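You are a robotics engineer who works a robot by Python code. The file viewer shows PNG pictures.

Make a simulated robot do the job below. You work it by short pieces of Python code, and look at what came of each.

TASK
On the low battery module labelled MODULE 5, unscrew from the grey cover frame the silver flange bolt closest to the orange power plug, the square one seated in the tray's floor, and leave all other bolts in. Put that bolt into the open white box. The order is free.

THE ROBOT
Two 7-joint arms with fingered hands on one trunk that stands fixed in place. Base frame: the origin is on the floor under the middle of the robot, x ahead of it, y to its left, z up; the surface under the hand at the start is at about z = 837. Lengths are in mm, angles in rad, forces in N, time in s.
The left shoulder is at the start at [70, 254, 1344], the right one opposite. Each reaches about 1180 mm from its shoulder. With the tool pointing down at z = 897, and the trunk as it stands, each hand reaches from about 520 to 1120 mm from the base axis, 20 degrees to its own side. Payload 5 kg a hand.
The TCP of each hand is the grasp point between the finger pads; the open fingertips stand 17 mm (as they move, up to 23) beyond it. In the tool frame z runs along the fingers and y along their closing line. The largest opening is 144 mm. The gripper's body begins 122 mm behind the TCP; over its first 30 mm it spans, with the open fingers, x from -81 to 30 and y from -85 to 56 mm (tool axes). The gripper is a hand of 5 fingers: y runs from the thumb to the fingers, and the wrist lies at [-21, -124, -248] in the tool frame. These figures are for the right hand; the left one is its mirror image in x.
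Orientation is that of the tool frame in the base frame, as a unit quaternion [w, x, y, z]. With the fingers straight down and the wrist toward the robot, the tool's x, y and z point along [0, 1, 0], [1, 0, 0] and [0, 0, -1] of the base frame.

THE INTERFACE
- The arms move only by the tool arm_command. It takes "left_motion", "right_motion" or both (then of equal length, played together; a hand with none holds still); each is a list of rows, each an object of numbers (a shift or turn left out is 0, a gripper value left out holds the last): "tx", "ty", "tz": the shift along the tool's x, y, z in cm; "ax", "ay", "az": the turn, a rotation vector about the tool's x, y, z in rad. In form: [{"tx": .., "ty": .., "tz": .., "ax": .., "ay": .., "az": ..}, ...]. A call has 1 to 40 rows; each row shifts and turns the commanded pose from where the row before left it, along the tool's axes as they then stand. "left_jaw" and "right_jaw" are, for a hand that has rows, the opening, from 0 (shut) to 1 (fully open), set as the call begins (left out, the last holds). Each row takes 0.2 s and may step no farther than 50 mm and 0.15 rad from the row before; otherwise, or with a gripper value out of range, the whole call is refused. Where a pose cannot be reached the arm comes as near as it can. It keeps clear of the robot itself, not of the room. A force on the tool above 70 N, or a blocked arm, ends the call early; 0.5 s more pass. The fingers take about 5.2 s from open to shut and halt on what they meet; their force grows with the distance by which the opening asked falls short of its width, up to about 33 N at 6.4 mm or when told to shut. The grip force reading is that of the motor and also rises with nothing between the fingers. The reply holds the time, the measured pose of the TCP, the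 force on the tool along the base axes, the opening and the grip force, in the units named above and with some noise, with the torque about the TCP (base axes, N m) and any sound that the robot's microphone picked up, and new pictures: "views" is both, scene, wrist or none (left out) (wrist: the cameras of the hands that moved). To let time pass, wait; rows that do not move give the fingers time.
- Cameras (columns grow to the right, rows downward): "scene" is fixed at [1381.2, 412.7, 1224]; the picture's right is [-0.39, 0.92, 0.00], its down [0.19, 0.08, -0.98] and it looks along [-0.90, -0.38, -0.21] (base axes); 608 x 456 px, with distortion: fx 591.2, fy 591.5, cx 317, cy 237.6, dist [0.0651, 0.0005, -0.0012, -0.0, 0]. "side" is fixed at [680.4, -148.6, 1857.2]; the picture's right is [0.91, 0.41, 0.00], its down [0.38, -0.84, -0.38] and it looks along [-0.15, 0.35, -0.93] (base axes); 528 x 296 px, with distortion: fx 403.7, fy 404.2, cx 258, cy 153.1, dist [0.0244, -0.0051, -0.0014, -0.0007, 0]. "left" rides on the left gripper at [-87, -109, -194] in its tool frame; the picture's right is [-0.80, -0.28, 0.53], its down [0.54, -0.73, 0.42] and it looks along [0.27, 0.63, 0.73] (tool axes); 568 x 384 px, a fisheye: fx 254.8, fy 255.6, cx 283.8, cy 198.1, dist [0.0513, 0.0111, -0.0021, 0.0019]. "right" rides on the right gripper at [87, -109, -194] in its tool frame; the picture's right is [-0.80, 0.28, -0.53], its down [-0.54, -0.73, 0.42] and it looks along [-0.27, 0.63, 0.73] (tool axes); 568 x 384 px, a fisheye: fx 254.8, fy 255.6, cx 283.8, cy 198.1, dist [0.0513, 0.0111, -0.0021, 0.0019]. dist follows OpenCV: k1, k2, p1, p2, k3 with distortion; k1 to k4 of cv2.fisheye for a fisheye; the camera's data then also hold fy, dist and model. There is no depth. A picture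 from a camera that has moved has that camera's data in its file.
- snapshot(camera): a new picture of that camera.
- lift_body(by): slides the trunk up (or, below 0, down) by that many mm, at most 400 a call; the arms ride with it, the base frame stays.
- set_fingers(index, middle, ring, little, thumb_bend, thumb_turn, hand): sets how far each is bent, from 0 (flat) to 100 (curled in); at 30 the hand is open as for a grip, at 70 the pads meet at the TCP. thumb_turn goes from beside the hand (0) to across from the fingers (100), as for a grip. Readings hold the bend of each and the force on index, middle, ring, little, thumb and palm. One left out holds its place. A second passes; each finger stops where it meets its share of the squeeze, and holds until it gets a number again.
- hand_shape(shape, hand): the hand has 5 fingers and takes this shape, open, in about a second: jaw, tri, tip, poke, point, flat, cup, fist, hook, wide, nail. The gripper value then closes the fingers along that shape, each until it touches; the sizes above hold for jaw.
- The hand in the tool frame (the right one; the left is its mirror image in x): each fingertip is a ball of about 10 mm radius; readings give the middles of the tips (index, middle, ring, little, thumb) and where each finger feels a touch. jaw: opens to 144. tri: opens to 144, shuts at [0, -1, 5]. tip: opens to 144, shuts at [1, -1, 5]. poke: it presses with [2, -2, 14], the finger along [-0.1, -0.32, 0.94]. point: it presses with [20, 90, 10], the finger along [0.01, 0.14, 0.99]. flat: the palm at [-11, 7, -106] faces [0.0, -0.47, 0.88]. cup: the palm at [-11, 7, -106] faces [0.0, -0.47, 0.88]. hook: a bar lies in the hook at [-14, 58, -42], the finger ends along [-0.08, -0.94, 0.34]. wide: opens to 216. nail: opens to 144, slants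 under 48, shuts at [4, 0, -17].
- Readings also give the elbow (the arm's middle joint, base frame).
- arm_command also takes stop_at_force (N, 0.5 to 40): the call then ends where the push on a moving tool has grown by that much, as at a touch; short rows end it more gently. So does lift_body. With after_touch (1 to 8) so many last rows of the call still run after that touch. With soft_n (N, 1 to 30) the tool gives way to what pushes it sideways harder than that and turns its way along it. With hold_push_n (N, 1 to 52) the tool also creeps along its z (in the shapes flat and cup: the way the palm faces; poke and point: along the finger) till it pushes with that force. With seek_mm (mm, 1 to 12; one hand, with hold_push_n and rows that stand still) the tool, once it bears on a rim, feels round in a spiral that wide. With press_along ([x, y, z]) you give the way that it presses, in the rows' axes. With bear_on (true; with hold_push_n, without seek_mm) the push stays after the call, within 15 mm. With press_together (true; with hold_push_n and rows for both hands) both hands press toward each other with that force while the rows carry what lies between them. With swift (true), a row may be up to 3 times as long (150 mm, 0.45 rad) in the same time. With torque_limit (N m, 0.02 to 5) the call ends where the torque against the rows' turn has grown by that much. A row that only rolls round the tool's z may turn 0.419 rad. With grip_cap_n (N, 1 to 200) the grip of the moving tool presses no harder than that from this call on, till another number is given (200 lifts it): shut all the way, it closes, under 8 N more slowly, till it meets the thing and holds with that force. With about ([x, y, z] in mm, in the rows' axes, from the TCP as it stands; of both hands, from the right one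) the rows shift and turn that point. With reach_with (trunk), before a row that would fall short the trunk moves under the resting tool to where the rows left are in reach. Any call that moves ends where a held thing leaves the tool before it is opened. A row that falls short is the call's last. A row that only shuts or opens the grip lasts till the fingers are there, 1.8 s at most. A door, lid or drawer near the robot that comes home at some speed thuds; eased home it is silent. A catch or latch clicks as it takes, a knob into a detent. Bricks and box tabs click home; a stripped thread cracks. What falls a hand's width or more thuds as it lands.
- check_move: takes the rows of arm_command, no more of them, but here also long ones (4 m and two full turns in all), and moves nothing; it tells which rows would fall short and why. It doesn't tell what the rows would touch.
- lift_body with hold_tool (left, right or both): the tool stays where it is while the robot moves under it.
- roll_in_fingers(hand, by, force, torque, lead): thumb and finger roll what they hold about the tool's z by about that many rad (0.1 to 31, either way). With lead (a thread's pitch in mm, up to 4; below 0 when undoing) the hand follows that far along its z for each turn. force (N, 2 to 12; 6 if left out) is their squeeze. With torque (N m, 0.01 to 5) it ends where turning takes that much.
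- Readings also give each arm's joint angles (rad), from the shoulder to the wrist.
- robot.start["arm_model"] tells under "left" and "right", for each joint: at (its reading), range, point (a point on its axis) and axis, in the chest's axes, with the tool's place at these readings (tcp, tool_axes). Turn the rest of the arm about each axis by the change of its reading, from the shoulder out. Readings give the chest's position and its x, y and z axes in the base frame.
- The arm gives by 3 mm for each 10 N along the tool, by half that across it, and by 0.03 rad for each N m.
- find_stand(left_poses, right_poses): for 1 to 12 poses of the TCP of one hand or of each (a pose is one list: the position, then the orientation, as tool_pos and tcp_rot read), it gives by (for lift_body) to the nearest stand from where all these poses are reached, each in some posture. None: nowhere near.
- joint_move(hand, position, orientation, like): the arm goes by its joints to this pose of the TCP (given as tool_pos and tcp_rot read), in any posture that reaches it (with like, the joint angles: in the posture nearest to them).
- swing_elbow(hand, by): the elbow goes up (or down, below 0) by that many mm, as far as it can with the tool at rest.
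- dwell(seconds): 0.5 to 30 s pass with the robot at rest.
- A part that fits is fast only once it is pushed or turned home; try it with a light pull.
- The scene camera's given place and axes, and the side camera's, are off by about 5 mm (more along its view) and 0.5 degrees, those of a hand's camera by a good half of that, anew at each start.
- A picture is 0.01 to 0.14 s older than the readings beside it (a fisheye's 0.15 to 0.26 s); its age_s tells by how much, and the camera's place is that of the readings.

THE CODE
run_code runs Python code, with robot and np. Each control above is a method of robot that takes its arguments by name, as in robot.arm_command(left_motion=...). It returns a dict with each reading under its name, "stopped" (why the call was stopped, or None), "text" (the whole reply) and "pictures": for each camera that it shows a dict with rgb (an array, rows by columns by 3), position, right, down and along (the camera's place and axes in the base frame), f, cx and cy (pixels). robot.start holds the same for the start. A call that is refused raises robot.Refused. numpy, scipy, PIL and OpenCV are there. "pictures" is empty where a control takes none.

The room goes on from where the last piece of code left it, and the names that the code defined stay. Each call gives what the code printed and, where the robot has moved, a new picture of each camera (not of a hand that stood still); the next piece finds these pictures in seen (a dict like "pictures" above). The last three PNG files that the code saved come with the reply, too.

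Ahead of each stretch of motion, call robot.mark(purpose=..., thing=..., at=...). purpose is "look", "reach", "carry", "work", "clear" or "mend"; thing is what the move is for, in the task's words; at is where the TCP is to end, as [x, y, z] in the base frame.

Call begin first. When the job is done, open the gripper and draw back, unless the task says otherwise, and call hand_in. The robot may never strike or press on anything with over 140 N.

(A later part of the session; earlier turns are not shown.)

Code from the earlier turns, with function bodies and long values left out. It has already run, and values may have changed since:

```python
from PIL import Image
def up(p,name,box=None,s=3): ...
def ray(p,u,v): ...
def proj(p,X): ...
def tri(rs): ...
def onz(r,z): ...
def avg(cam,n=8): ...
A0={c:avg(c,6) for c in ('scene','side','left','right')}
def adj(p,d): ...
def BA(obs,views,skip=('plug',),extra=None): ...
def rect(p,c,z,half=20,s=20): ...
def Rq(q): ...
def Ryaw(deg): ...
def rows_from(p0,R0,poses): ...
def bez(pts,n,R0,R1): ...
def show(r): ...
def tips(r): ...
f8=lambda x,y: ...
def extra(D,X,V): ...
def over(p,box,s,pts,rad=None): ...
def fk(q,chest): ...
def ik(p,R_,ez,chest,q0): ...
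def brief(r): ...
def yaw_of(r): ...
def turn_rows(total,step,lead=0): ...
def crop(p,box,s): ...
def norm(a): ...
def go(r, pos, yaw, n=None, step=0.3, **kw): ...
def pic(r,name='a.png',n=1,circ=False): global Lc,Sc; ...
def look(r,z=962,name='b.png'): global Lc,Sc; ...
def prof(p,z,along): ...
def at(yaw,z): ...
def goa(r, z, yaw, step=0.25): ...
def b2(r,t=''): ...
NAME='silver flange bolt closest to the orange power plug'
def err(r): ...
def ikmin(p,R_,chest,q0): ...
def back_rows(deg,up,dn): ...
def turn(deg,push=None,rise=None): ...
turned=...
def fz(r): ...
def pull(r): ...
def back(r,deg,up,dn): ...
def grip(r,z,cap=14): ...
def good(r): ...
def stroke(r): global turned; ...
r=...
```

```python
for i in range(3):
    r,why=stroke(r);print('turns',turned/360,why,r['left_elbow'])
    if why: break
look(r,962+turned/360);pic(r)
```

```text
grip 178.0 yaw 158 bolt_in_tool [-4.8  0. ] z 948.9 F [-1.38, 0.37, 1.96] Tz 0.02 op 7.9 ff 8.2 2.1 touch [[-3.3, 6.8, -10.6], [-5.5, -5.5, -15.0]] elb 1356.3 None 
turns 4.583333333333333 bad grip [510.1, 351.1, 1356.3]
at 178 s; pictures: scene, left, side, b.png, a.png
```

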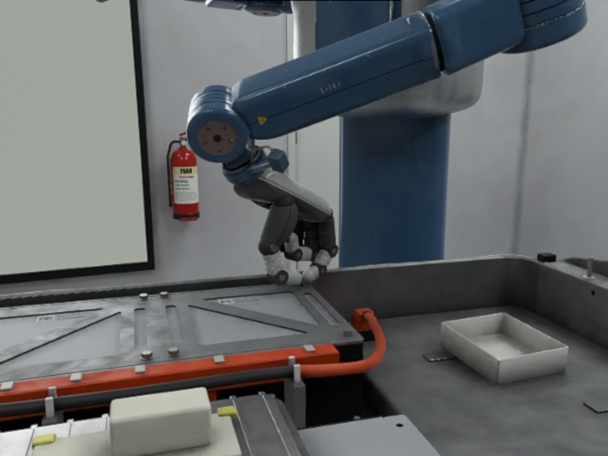

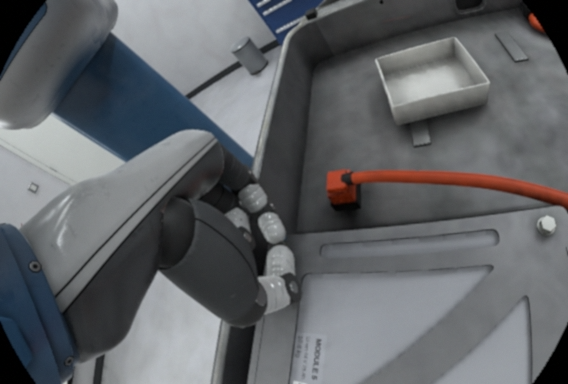

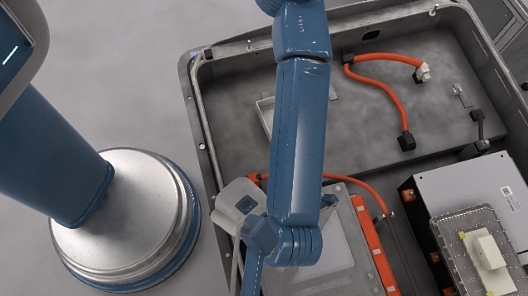

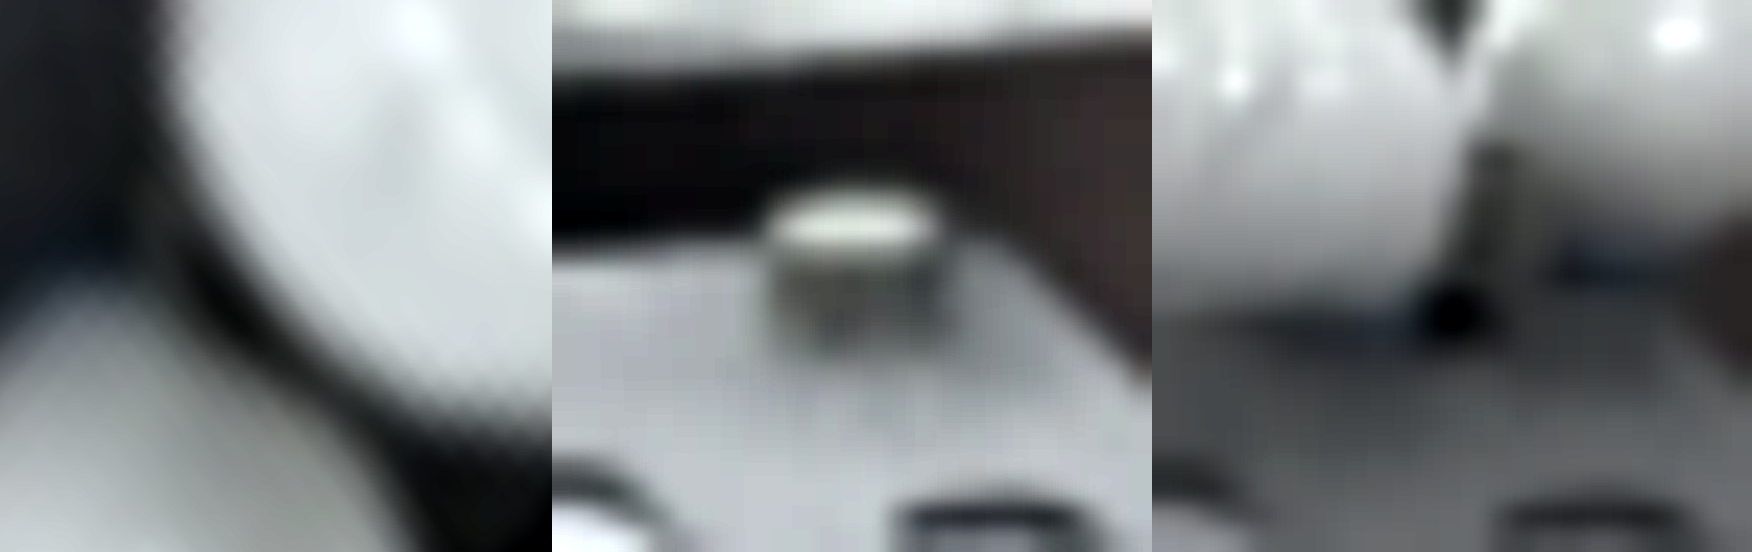

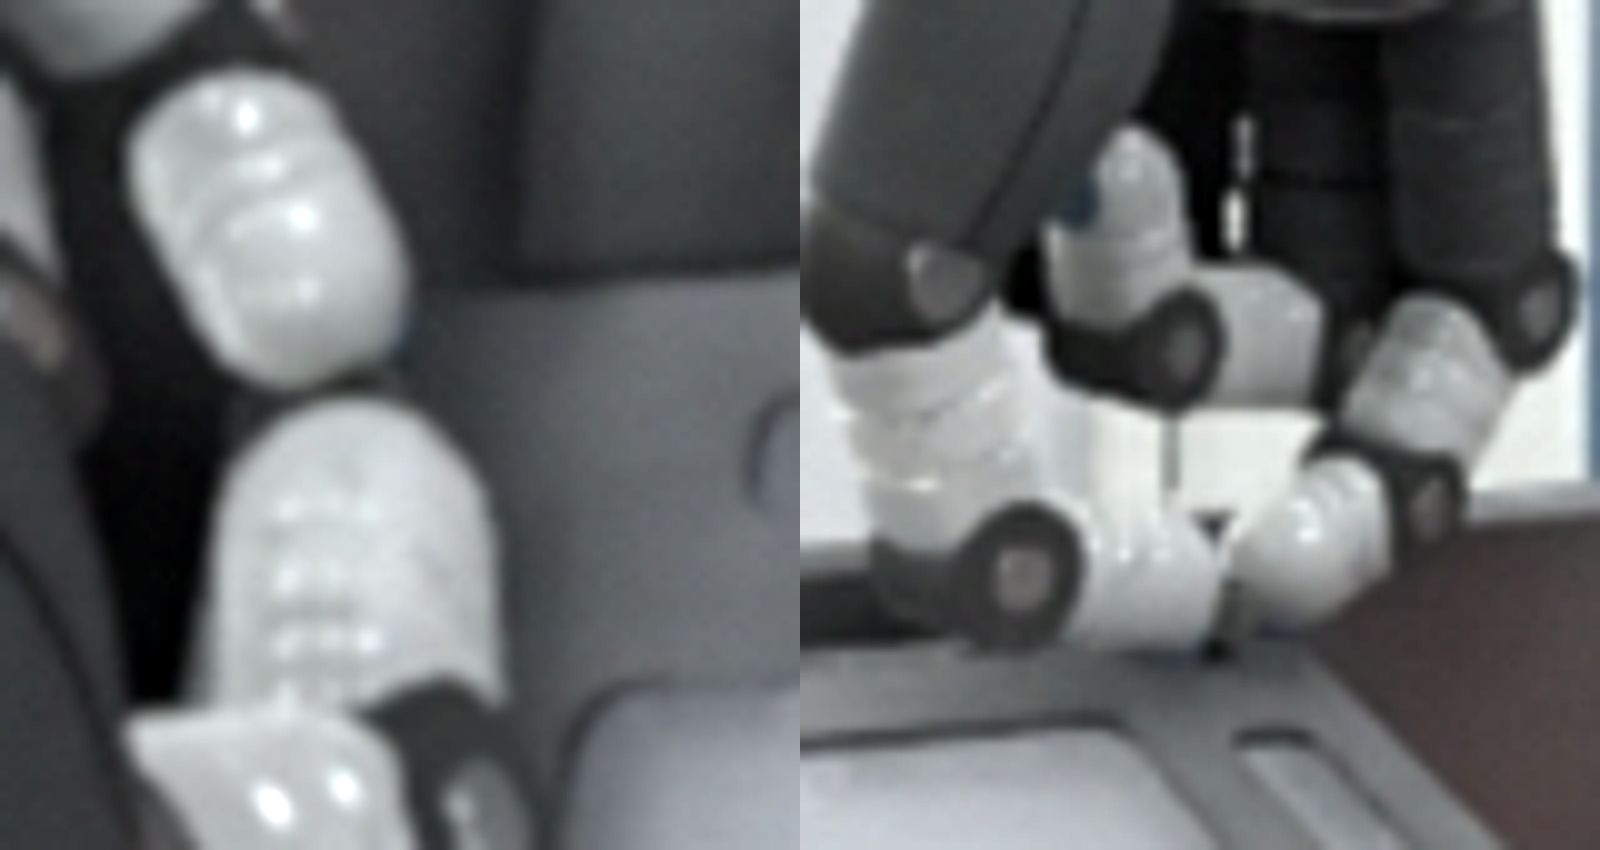

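```python
def good(r): return min(r['left_finger forces'][0],r['left_finger forces'][4])>0.8 and r['left_finger forces'][0]+r['left_finger forces'][4]>5
def stroke(r,gripped=False):
    global turned
    z=max(947.5,943.8+turned/360);zn=max(947.8,943.8+(turned+240)/360)
    robot.mark(purpose='work',thing=NAME,at=[575.5,57,z+1])
    if not gripped:
        r=grip(r,z,cap=12)
        if not good(r): return r,'bad grip'
    r=turn(240,rise=1.2);turned+=240
    if r['stopped'] or not good(r): return r,'turn problem'
    r=pull(r)
    if fz(r)>-1.4: return r,'maybe free'
    if r['left_elbow'][2]<1100: return r,'elbow low'
    robot.mark(purpose='work',thing=NAME,at=[576.5,50,zn])
    r=back(r,240,1.0,float(np.clip(r['left_tool_pos'][2]+2.0-zn,0,5.5)))
    if r['stopped'] or np.abs(err(r)).max()>3.5: return r,'back problem'
    return r,None
for i in range(3):
    r,why=stroke(r,i==0);print('turns',turned/360,why,r['left_elbow'])
    if why: break
look(r,962+turned/360);pic(r)
```

```text
turn 183.2 yaw 38 bolt_in_tool [-5.  -0.2] z 951.0 F [-4.1, 1.2, 2.8] Tz 0.02 op 4.4 ff 11.8 11.8 touch [[-2.4, 5.3, -11.2], [-3.0, -5.9, -9.4]] elb 1148.4 None 
pull 184.3 yaw 38 bolt_in_tool [-4.   1.7] z 952.0 F [-1.18, -0.09, -6.55] Tz -0.01 op 2.7 ff 15.8 8.8 touch [[-2.4, 5.2, -10.4], [-2.4, -6.1, -7.5]] elb 1149.7 None 
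back 190.1 yaw 158 bolt_in_tool [-3.8 -1.3] z 950.2 F [-0.3, -0.4, -0.2] Tz 0.0 op 22.2 ff 0.0 0.0 touch [] elb 1362.5 None 
turns 5.25 None [511.7, 353.1, 1362.5]
grip 191.8 yaw 158 bolt_in_tool [-3.6 -1.6] z 950.5 F [-0.99, 0.55, 1.22] Tz -0.01 op 6.5 ff 10.8 1.9 touch [[-2.7, 5.7, -8.6], [-4.1, -6.7, -14.8]] elb 1362.1 None 
turn 197.1 yaw 38 bolt_in_tool [-4.1  0.8] z 952.3 F [-2.3, -0.4, 0.8] Tz -0.01 op 3.5 ff 5.6 5.2 touch [[-1.8, 3.3, -11.2], [-3.4, -5.9, -9.5]] elb 1145.0 None 
pull 198.6 yaw 37 bolt_in_tool [-3.1  1.1] z 954.0 F [-0.58, 0.23, -2.47] Tz 0.01 op 1.1 ff 13.0 8.8 touch [[-3.3, 4.1, -10.3], [-3.3, -7.3, -8.0]] elb 1145.4 None 
back 203.4 yaw 157 bolt_in_tool [-4.3  0.4] z 949.9 F [0.4, -0.4, 0.5] Tz 0.0 op 21.9 ff 0.1 0.1 touch [] elb 1363.0 None 
turns 5.916666666666667 None [514.9, 349.7, 1363.0]
grip 205.7 yaw 158 bolt_in_tool [-5.8 -1.9] z 950.9 F [-2.73, -0.33, 4.5] Tz -0.03 op 5.2 ff 12.3 2.4 touch [[-3.5, 5.7, -9.0], [-3.2, -5.9, -15.9]] elb 1363.4 None 
turn 210.8 yaw 38 bolt_in_tool [-4.3  0.6] z 953.1 F [1.2, 2.2, 1.5] Tz 0.06 op 1.1 ff 14.6 17.3 touch [[-4.7, 2.4, -11.6], [-3.8, -7.0, -12.4]] elb 1150.8 None 
pull 211.9 yaw 37 bolt_in_tool [-3.7 -1.3] z 953.9 F [1.1, 1.41, -0.39] Tz 0.05 op 1.0 ff 17.4 18.6 touch [[-3.4, 2.5, -12.2], [-4.6, -6.9, -11.0]] elb 1151.4 None 
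turns 6.583333333333333 maybe free [349.9, 416.6, 1151.4]
at 212 s; pictures: scene, left, side, b.png, a.png
```

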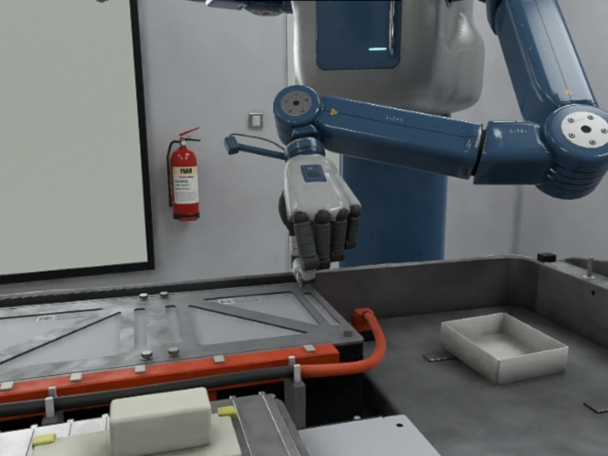

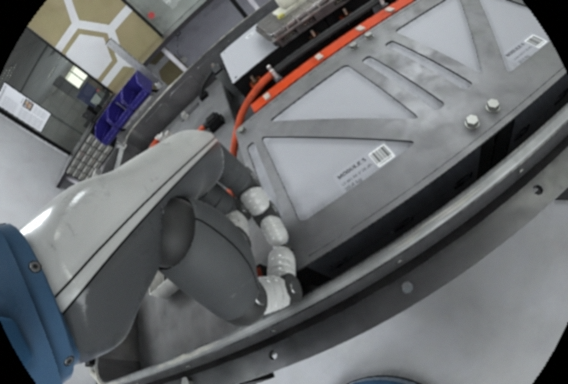

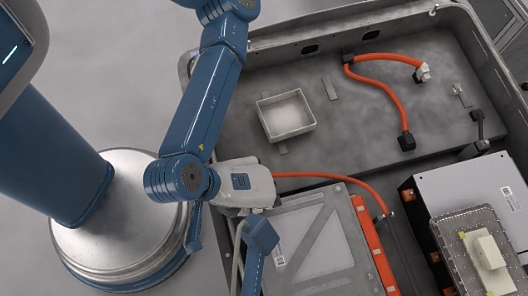

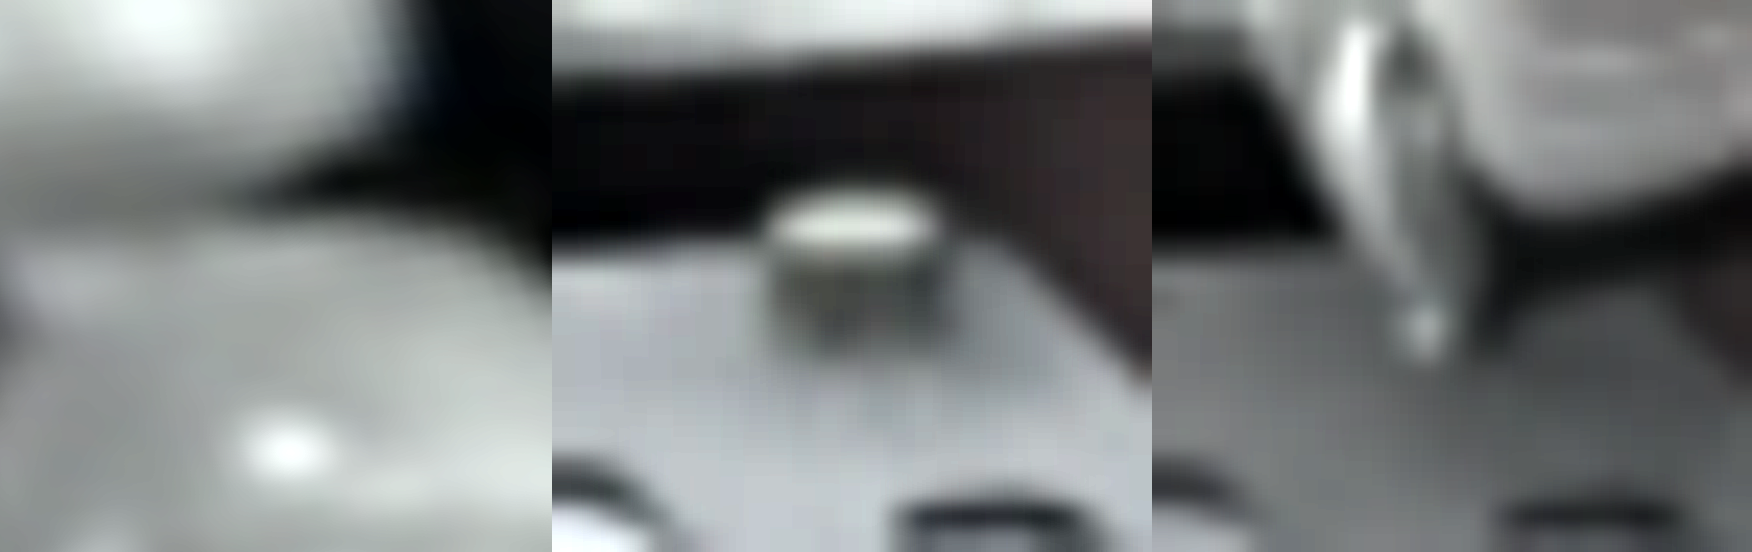

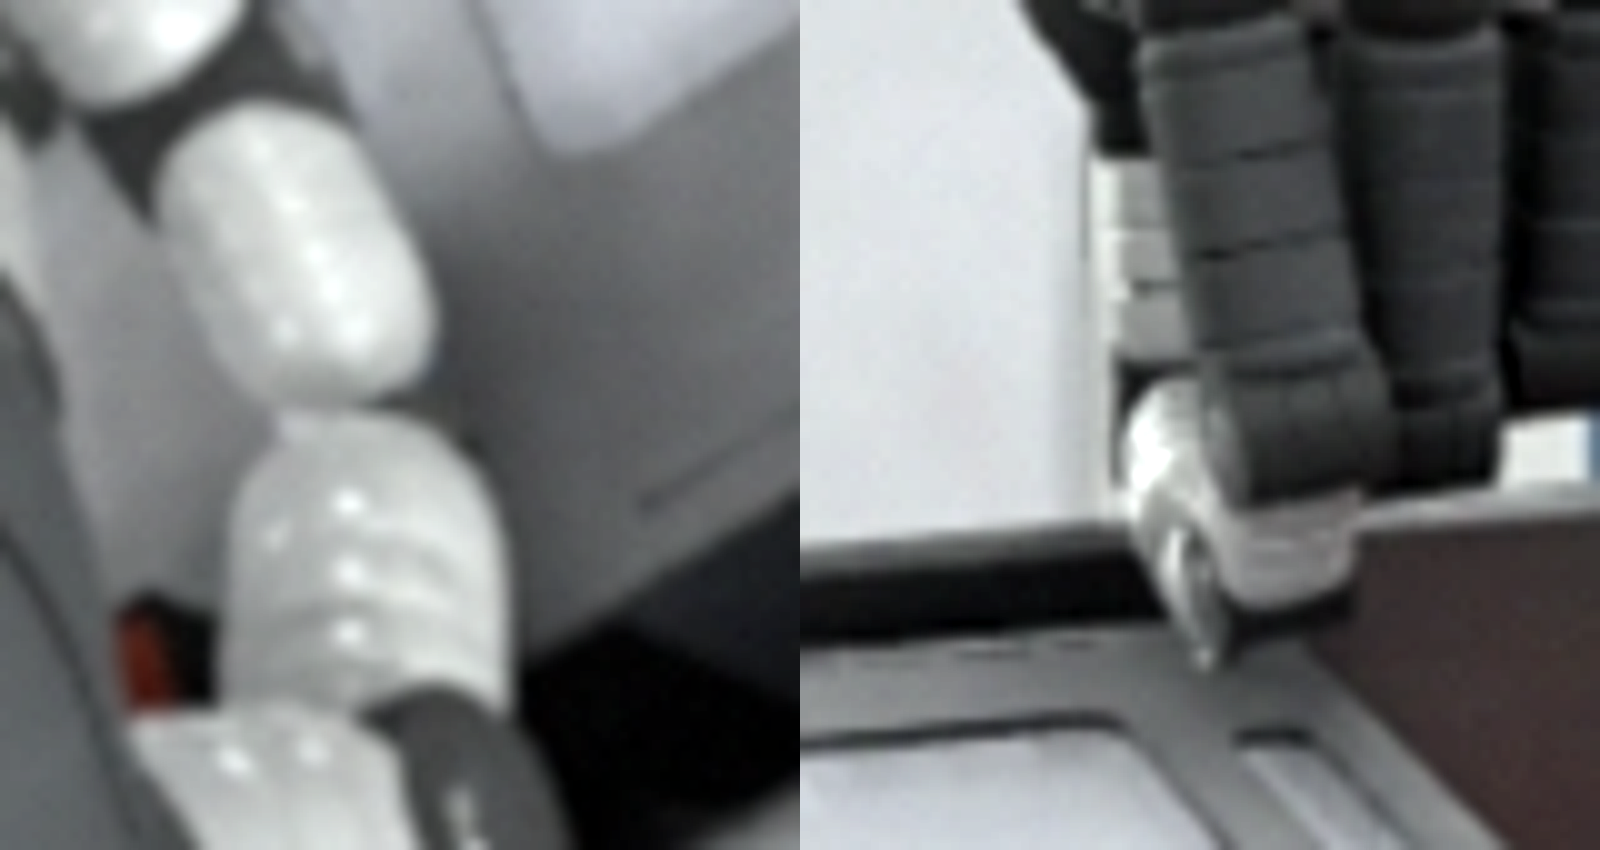

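```python
robot.mark(purpose='work',thing=NAME,at=[576.5,57,960])
r=robot.arm_command(left_motion=[{'tz':-0.1}]*6+[{'tz':0}]*2,stop_at_force=3.5);b2(r,'lift')
pic(r)
```

```text
lift 213.7 yaw 37 bolt_in_tool [-5.1 -0.5] z 959.6 F [0.48, -0.31, -0.17] Tz 0.01 op 0.9 ff 14.5 17.2 touch [[-4.1, 3.5, -11.5], [-5.1, -7.4, -11.4]] elb 1151.5 None
at 214 s; pictures: scene, left, side, a.png
```

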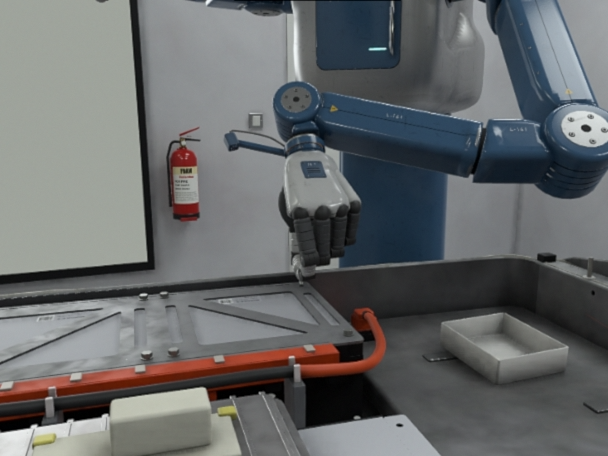

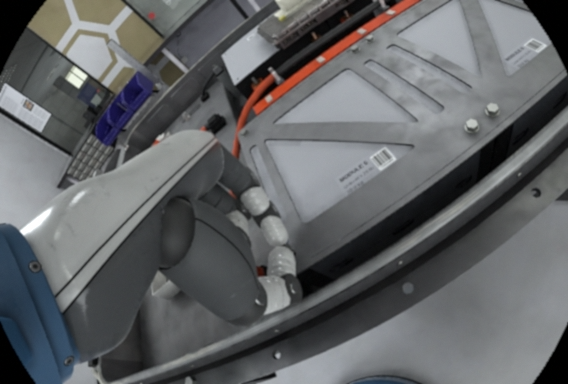

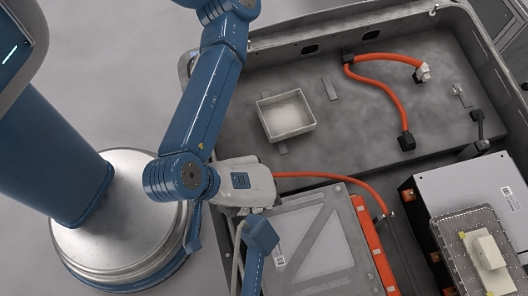

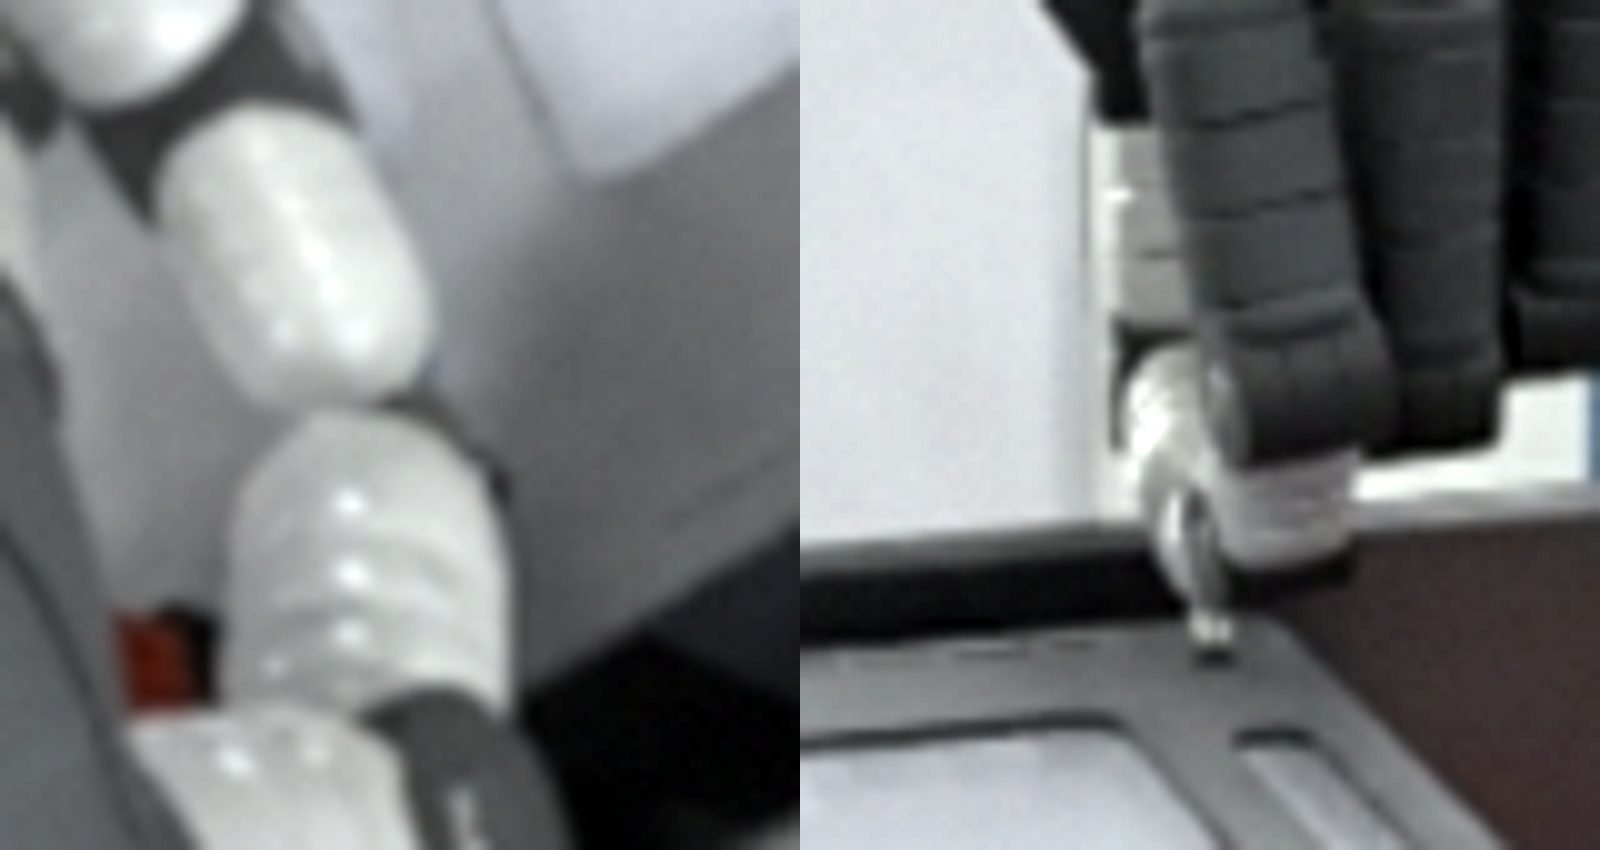

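```python
p0=np.array(r['left_tool_pos']);R0=Rq(r['left_tcp_rot']);RB=Ryaw(4)
poses=bez([p0,p0+[0,0,75],[546,349,1040],[546,349,918]],20,R0,RB)
rows=rows_from(p0,R0,poses)
ck=robot.check_move(left_motion=rows+[{'tz':3.6}])['text'];print(ck)
if 'every row is in reach' in ck:
    robot.mark(purpose='carry',thing='the unscrewed bolt, to the open white box',at=[546,349,884])
    r=robot.arm_command(left_motion=rows);show(r)
    Sc=avg('scene',4);Lc=avg('left',3);Dc=avg('side',4)
    up(Sc,'a.png',(420,250,600,400),6);up(Lc,'b.png',(150,120,420,384),4);up(Dc,'c.png',(220,50,350,170),8)
```

```text
every row is in reach
left fingertips at the last pose, as now bent (base frame): [[556.0, 343.0, 899.0], [541.0, 360.0, 967.0], [537.0, 384.0, 977.0], [535.0, 400.0, 984.0], [531.0, 344.0, 901.0]]
time_s: 218.9
left_tool_pos: [544.1, 349.1, 919.5]
left_tcp_rot: [-0.002, 0.681, 0.732, -0.002]
left_ft_force: [-0.2, 0.2, -0.7]
left_wrist_torque: [-0.03, 0.0, 0.07]
left_opening: 1.2
left_finger_force: 12.2
left_shape: nail
left_bend: [75.0, 100.0, 100.0, 100.0, 54.0, 100.0]
left_finger forces: [18.4, 0.1, 0.1, 0.1, 16.7, 0.0]
left_fingertips: [[-5.2, 10.4, -15.1], [11.8, -2.9, -82.6], [35.5, -6.6, -93.8], [52.0, -6.8, -99.7], [-4.2, -13.9, -18.1]]
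left_touch: [[-3.7, 3.0, -10.1], -, -, -, [-4.2, -7.0, -11.6]]
left_joint angles: [0.55, 1.229, -1.255, 2.175, 0.234, -1.007, 1.386]
left_elbow: [178.2, 685.0, 1332.9]
left joints allow a turn about the tool's z of: [0.698, -1.745]
chest position: [7.6, 1.4, 1488.9]
at 219 s; pictures: scene, left, side, a.png, b.png, c.png
```

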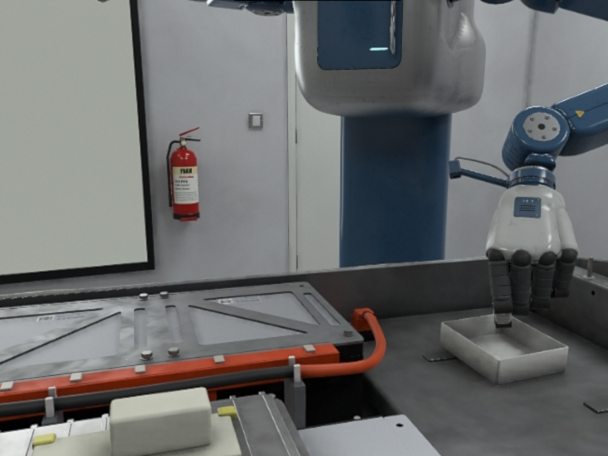

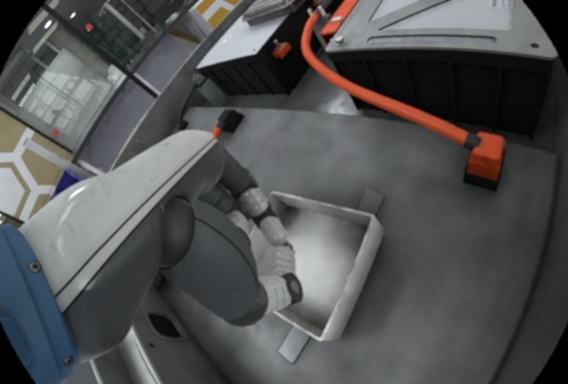

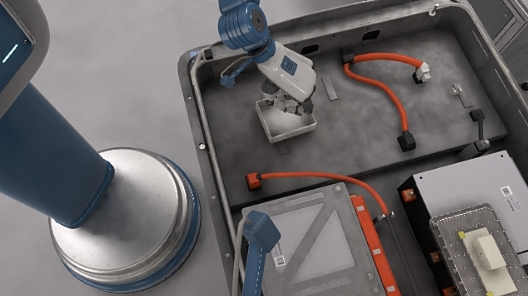

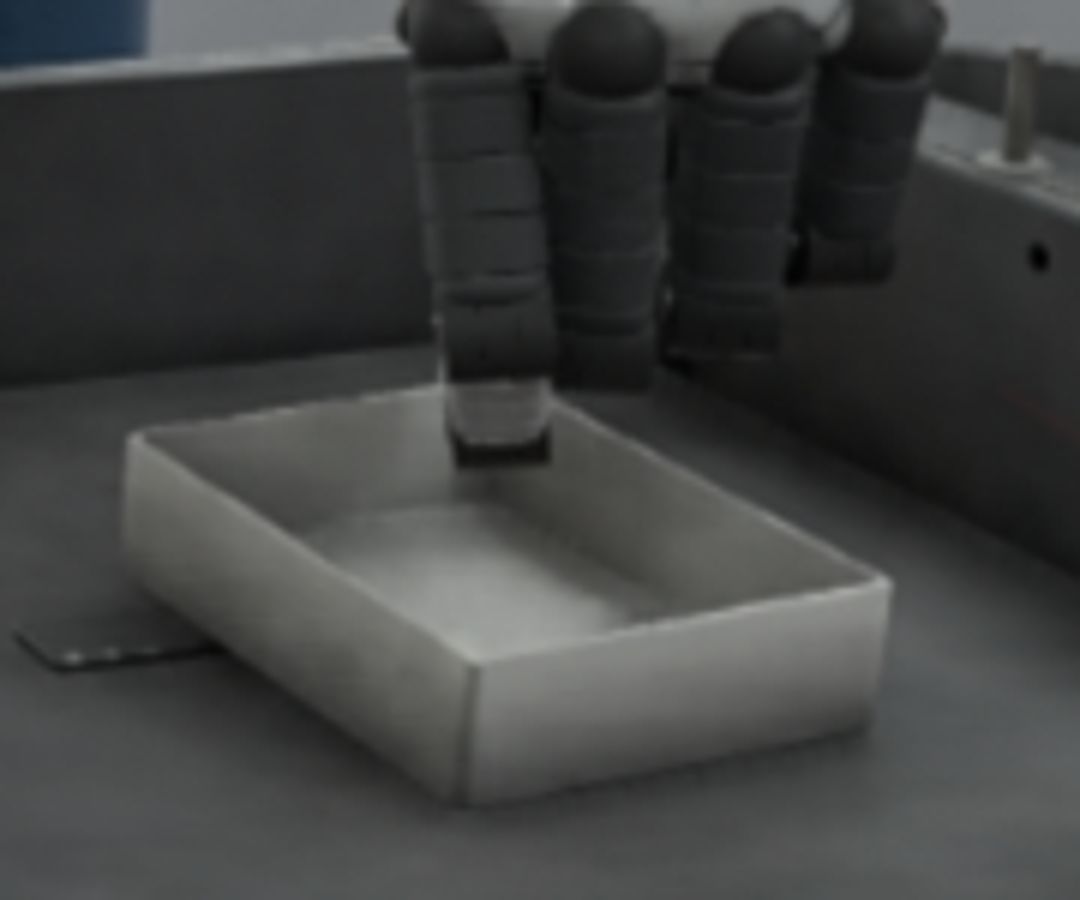

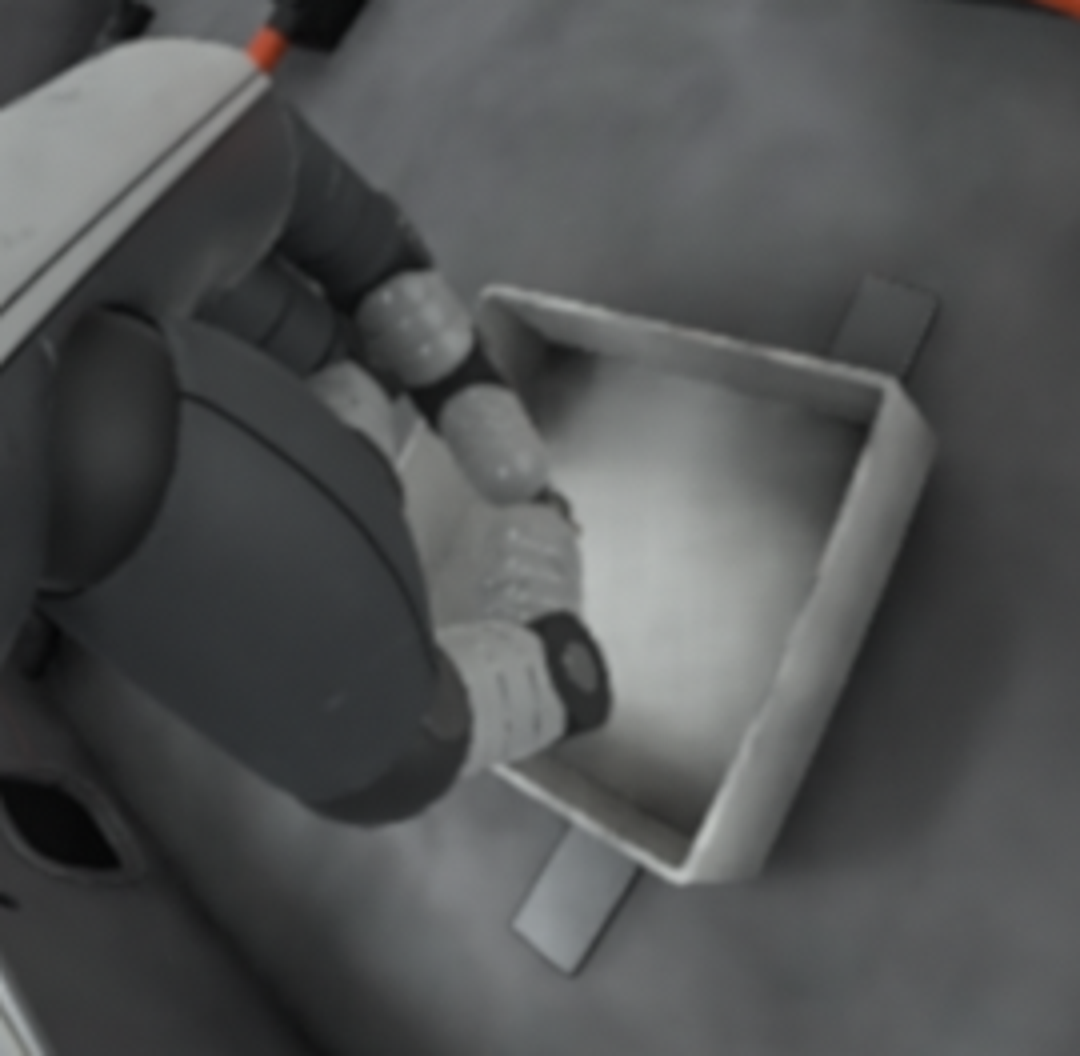

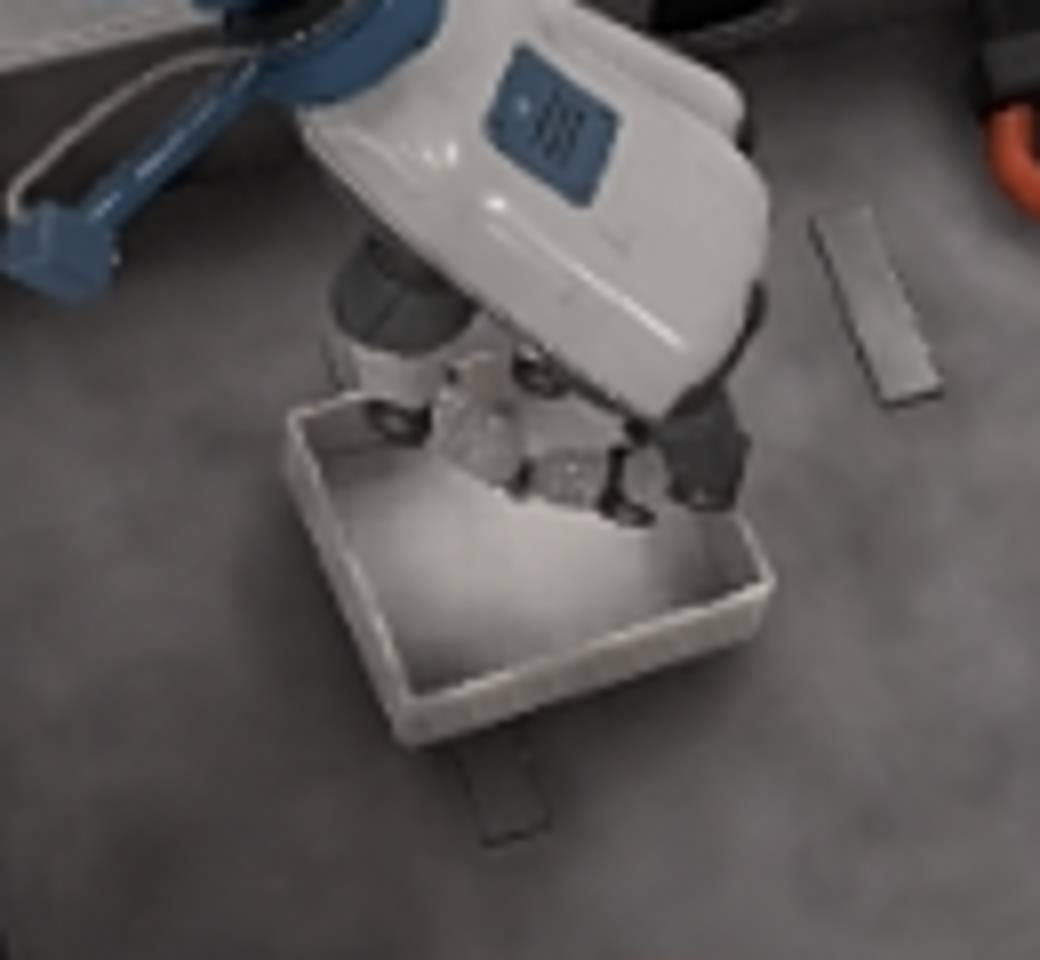

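```python
robot.mark(purpose='carry',thing='the unscrewed bolt, into the open white box',at=[545,349,883])
r=robot.arm_command(left_motion=[{'tz':0.5}]*6+[{'tz':0.25},{'tz':0.2},{'tz':0.1}],stop_at_force=2.5);brief(r);print(r.get('left_touch'))
if r['left_tool_pos'][2]<895:
    robot.mark(purpose='clear',thing='the bolt in the open white box',at=[545,349,883])
    r=robot.arm_command(left_motion=[{'tz':0}]*4,left_jaw=0.115);show(r)
Lc=avg('left',3);Dc=avg('side',4)
up(Lc,'b.png',(150,120,420,384),4);up(Dc,'c.png',(220,50,350,170),8)
```

```text
221.0 [545.7, 348.6, 883.6] F [-0.7, -1.2, -1.0] op 1.7 ff [18.3, 0.0, 0.0, 0.1, 16.6, 0.0] idx [-5.2, 10.4, -15.1] th [-4.2, -13.9, -18.1] None
[[-3.7, 1.8, -10.5], None, None, None, [-4.5, -7.1, -11.3]]
time_s: 223.2
left_tool_pos: [545.7, 348.6, 883.7]
left_tcp_rot: [-0.002, 0.681, 0.732, -0.002]
left_ft_force: [0.1, -0.2, 0.0]
left_mean force: [0.06, -0.12, -0.05]
left_wrist_torque: [-0.01, 0.01, -0.01]
left_opening: 17.8
left_finger_force: 0.2
left_shape: nail
left_bend: [73.0, 93.0, 95.0, 96.0, 51.0, 100.0]
left_finger forces: [0.0, 0.0, 0.0, 0.1, 0.1, 0.0]
left_fingertips: [[-3.7, 19.4, -16.0], [12.2, -5.3, -66.8], [35.4, -9.9, -78.0], [51.6, -11.9, -88.2], [-2.9, -19.6, -18.1]]
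left_joint angles: [0.51, 1.19, -1.26, 2.11, 0.178, -0.97, 1.405]
left_elbow: [179.6, 673.8, 1315.6]
left joints allow a turn about the tool's z of: [0.698, -1.92]
chest position: [7.6, 1.3, 1488.9]
at 223 s; pictures: scene, left, side, b.png, c.png
```

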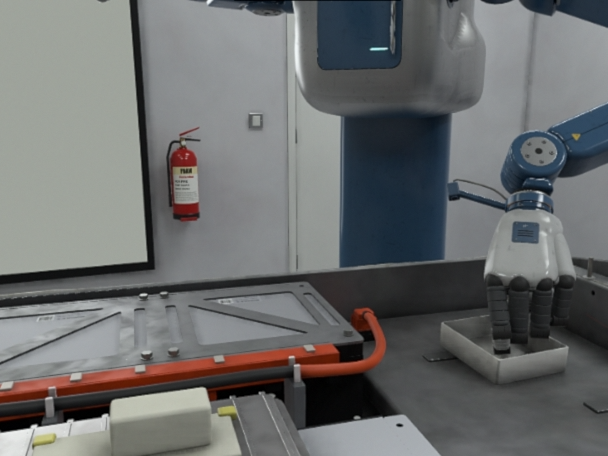

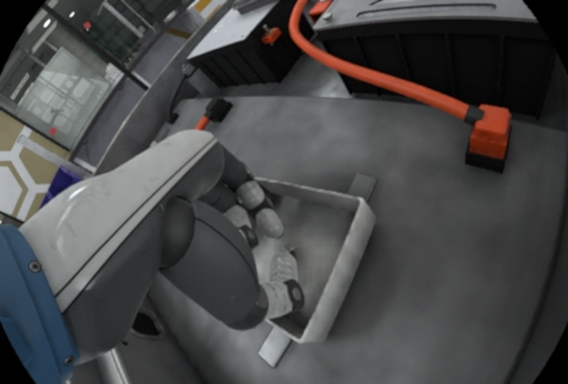

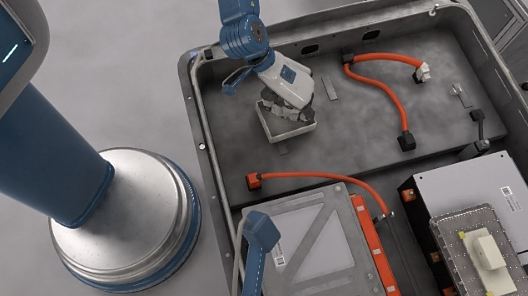

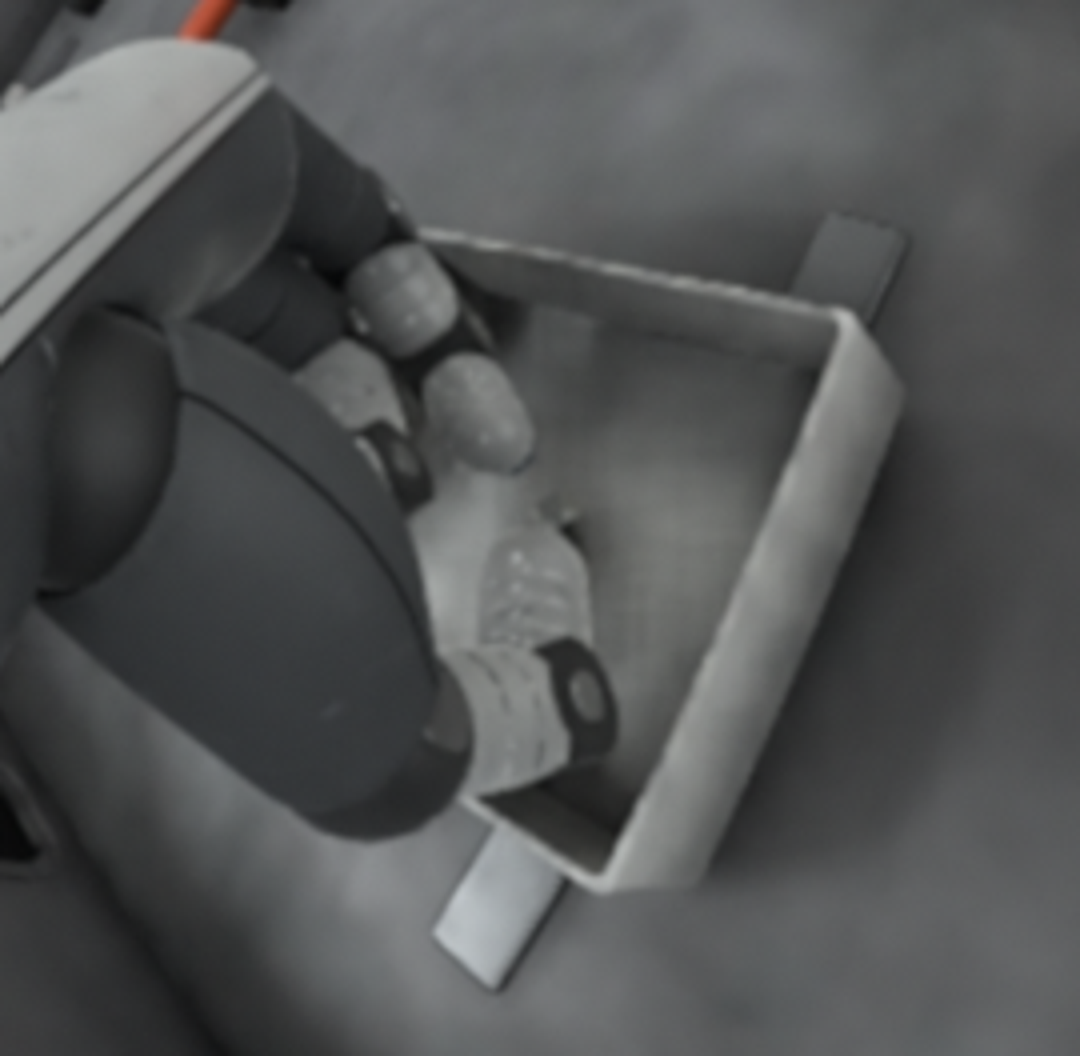

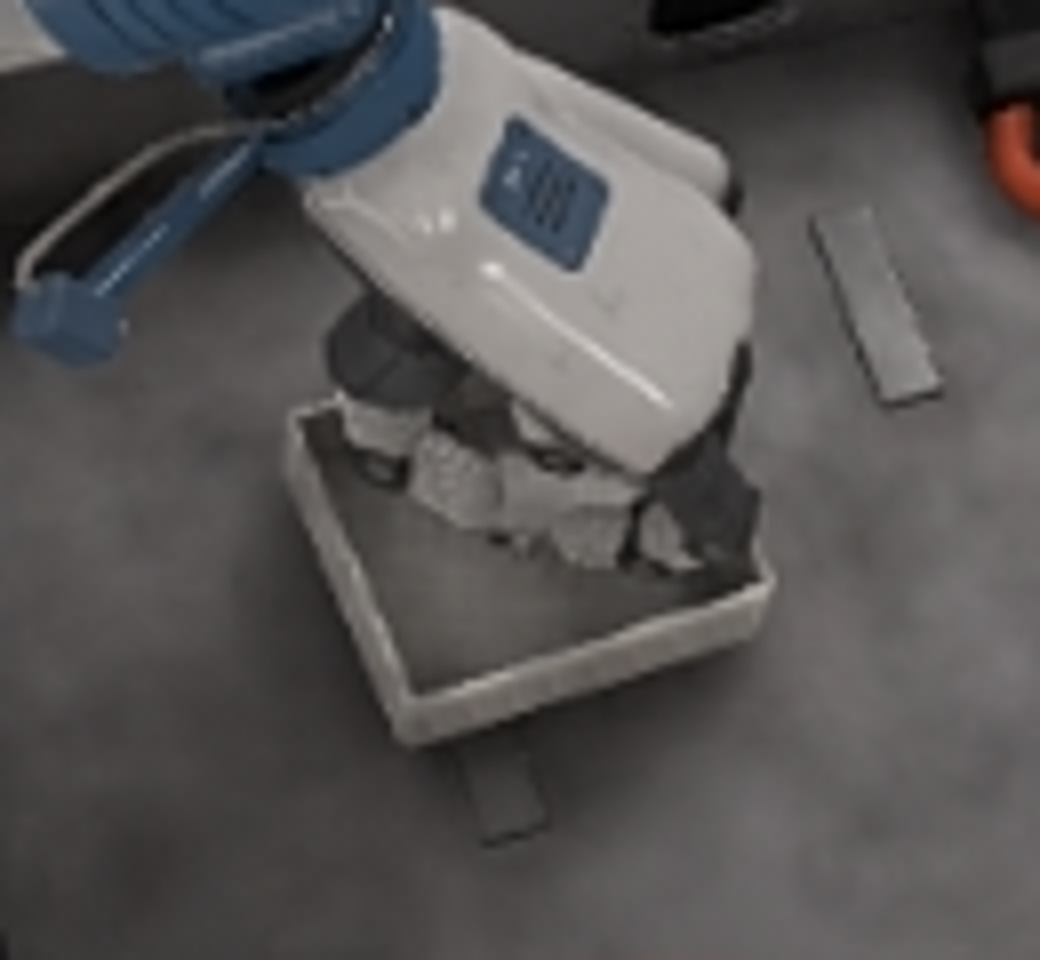

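```python
robot.mark(purpose='clear',thing='the bolt in the open white box',at=[566,380,1100])
r=robot.arm_command(left_motion=[{'tz':-0.6},{'tz':-1.6},{'tz':-2.6}])
r=robot.arm_command(left_motion=[{'tz':-w,'tx':w*0.18,'ty':w*0.13} for w in(1.5,2.4,2.8,2.8,2.6,2.1,1.5,0.8,0.3)],left_jaw=1.0,grip_cap_n=200);show(r)
Lc=avg('left',5);Lc=avg('left',4);Dc=avg('side',6);Sc=avg('scene',6);Rc=avg('right',4)
Image.fromarray(np.hstack([crop(A0['side'],(230,75,390,296),5),crop(Dc,(230,75,390,296),5)])).save('a.png')
up(Lc,'b.png',(200,120,568,384),4)
up(Rc,'c.png',(0,170,270,360),5)
```

```text
time_s: 226.5
left_tool_pos: [564.5, 379.8, 1099.7]
left_tcp_rot: [-0.002, 0.681, 0.732, -0.001]
left_ft_force: [0.0, -0.1, -0.4]
left_wrist_torque: [0.01, -0.03, 0.01]
left_opening: 129.4
left_finger_force: 0.0
left_shape: nail
left_bend: [31.0, 93.0, 95.0, 96.0, 34.0, 98.0]
left_finger forces: [0.1, 0.1, 0.1, 0.0, 0.0, 0.1]
left_fingertips: [[-0.5, 81.3, 4.0], [12.2, -5.3, -66.8], [35.4, -9.9, -78.0], [51.3, -12.0, -88.5], [-0.2, -82.6, 2.0]]
left_joint angles: [0.752, 1.419, -1.086, 2.353, 0.658, -1.114, 1.185]
left_elbow: [148.8, 711.0, 1427.3]
left joints allow a turn about the tool's z of: [4.014, -1.745]
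chest position: [7.5, 1.6, 1488.9]
at 244 s; pictures: scene, left, side, a.png, b.png, c.png
```

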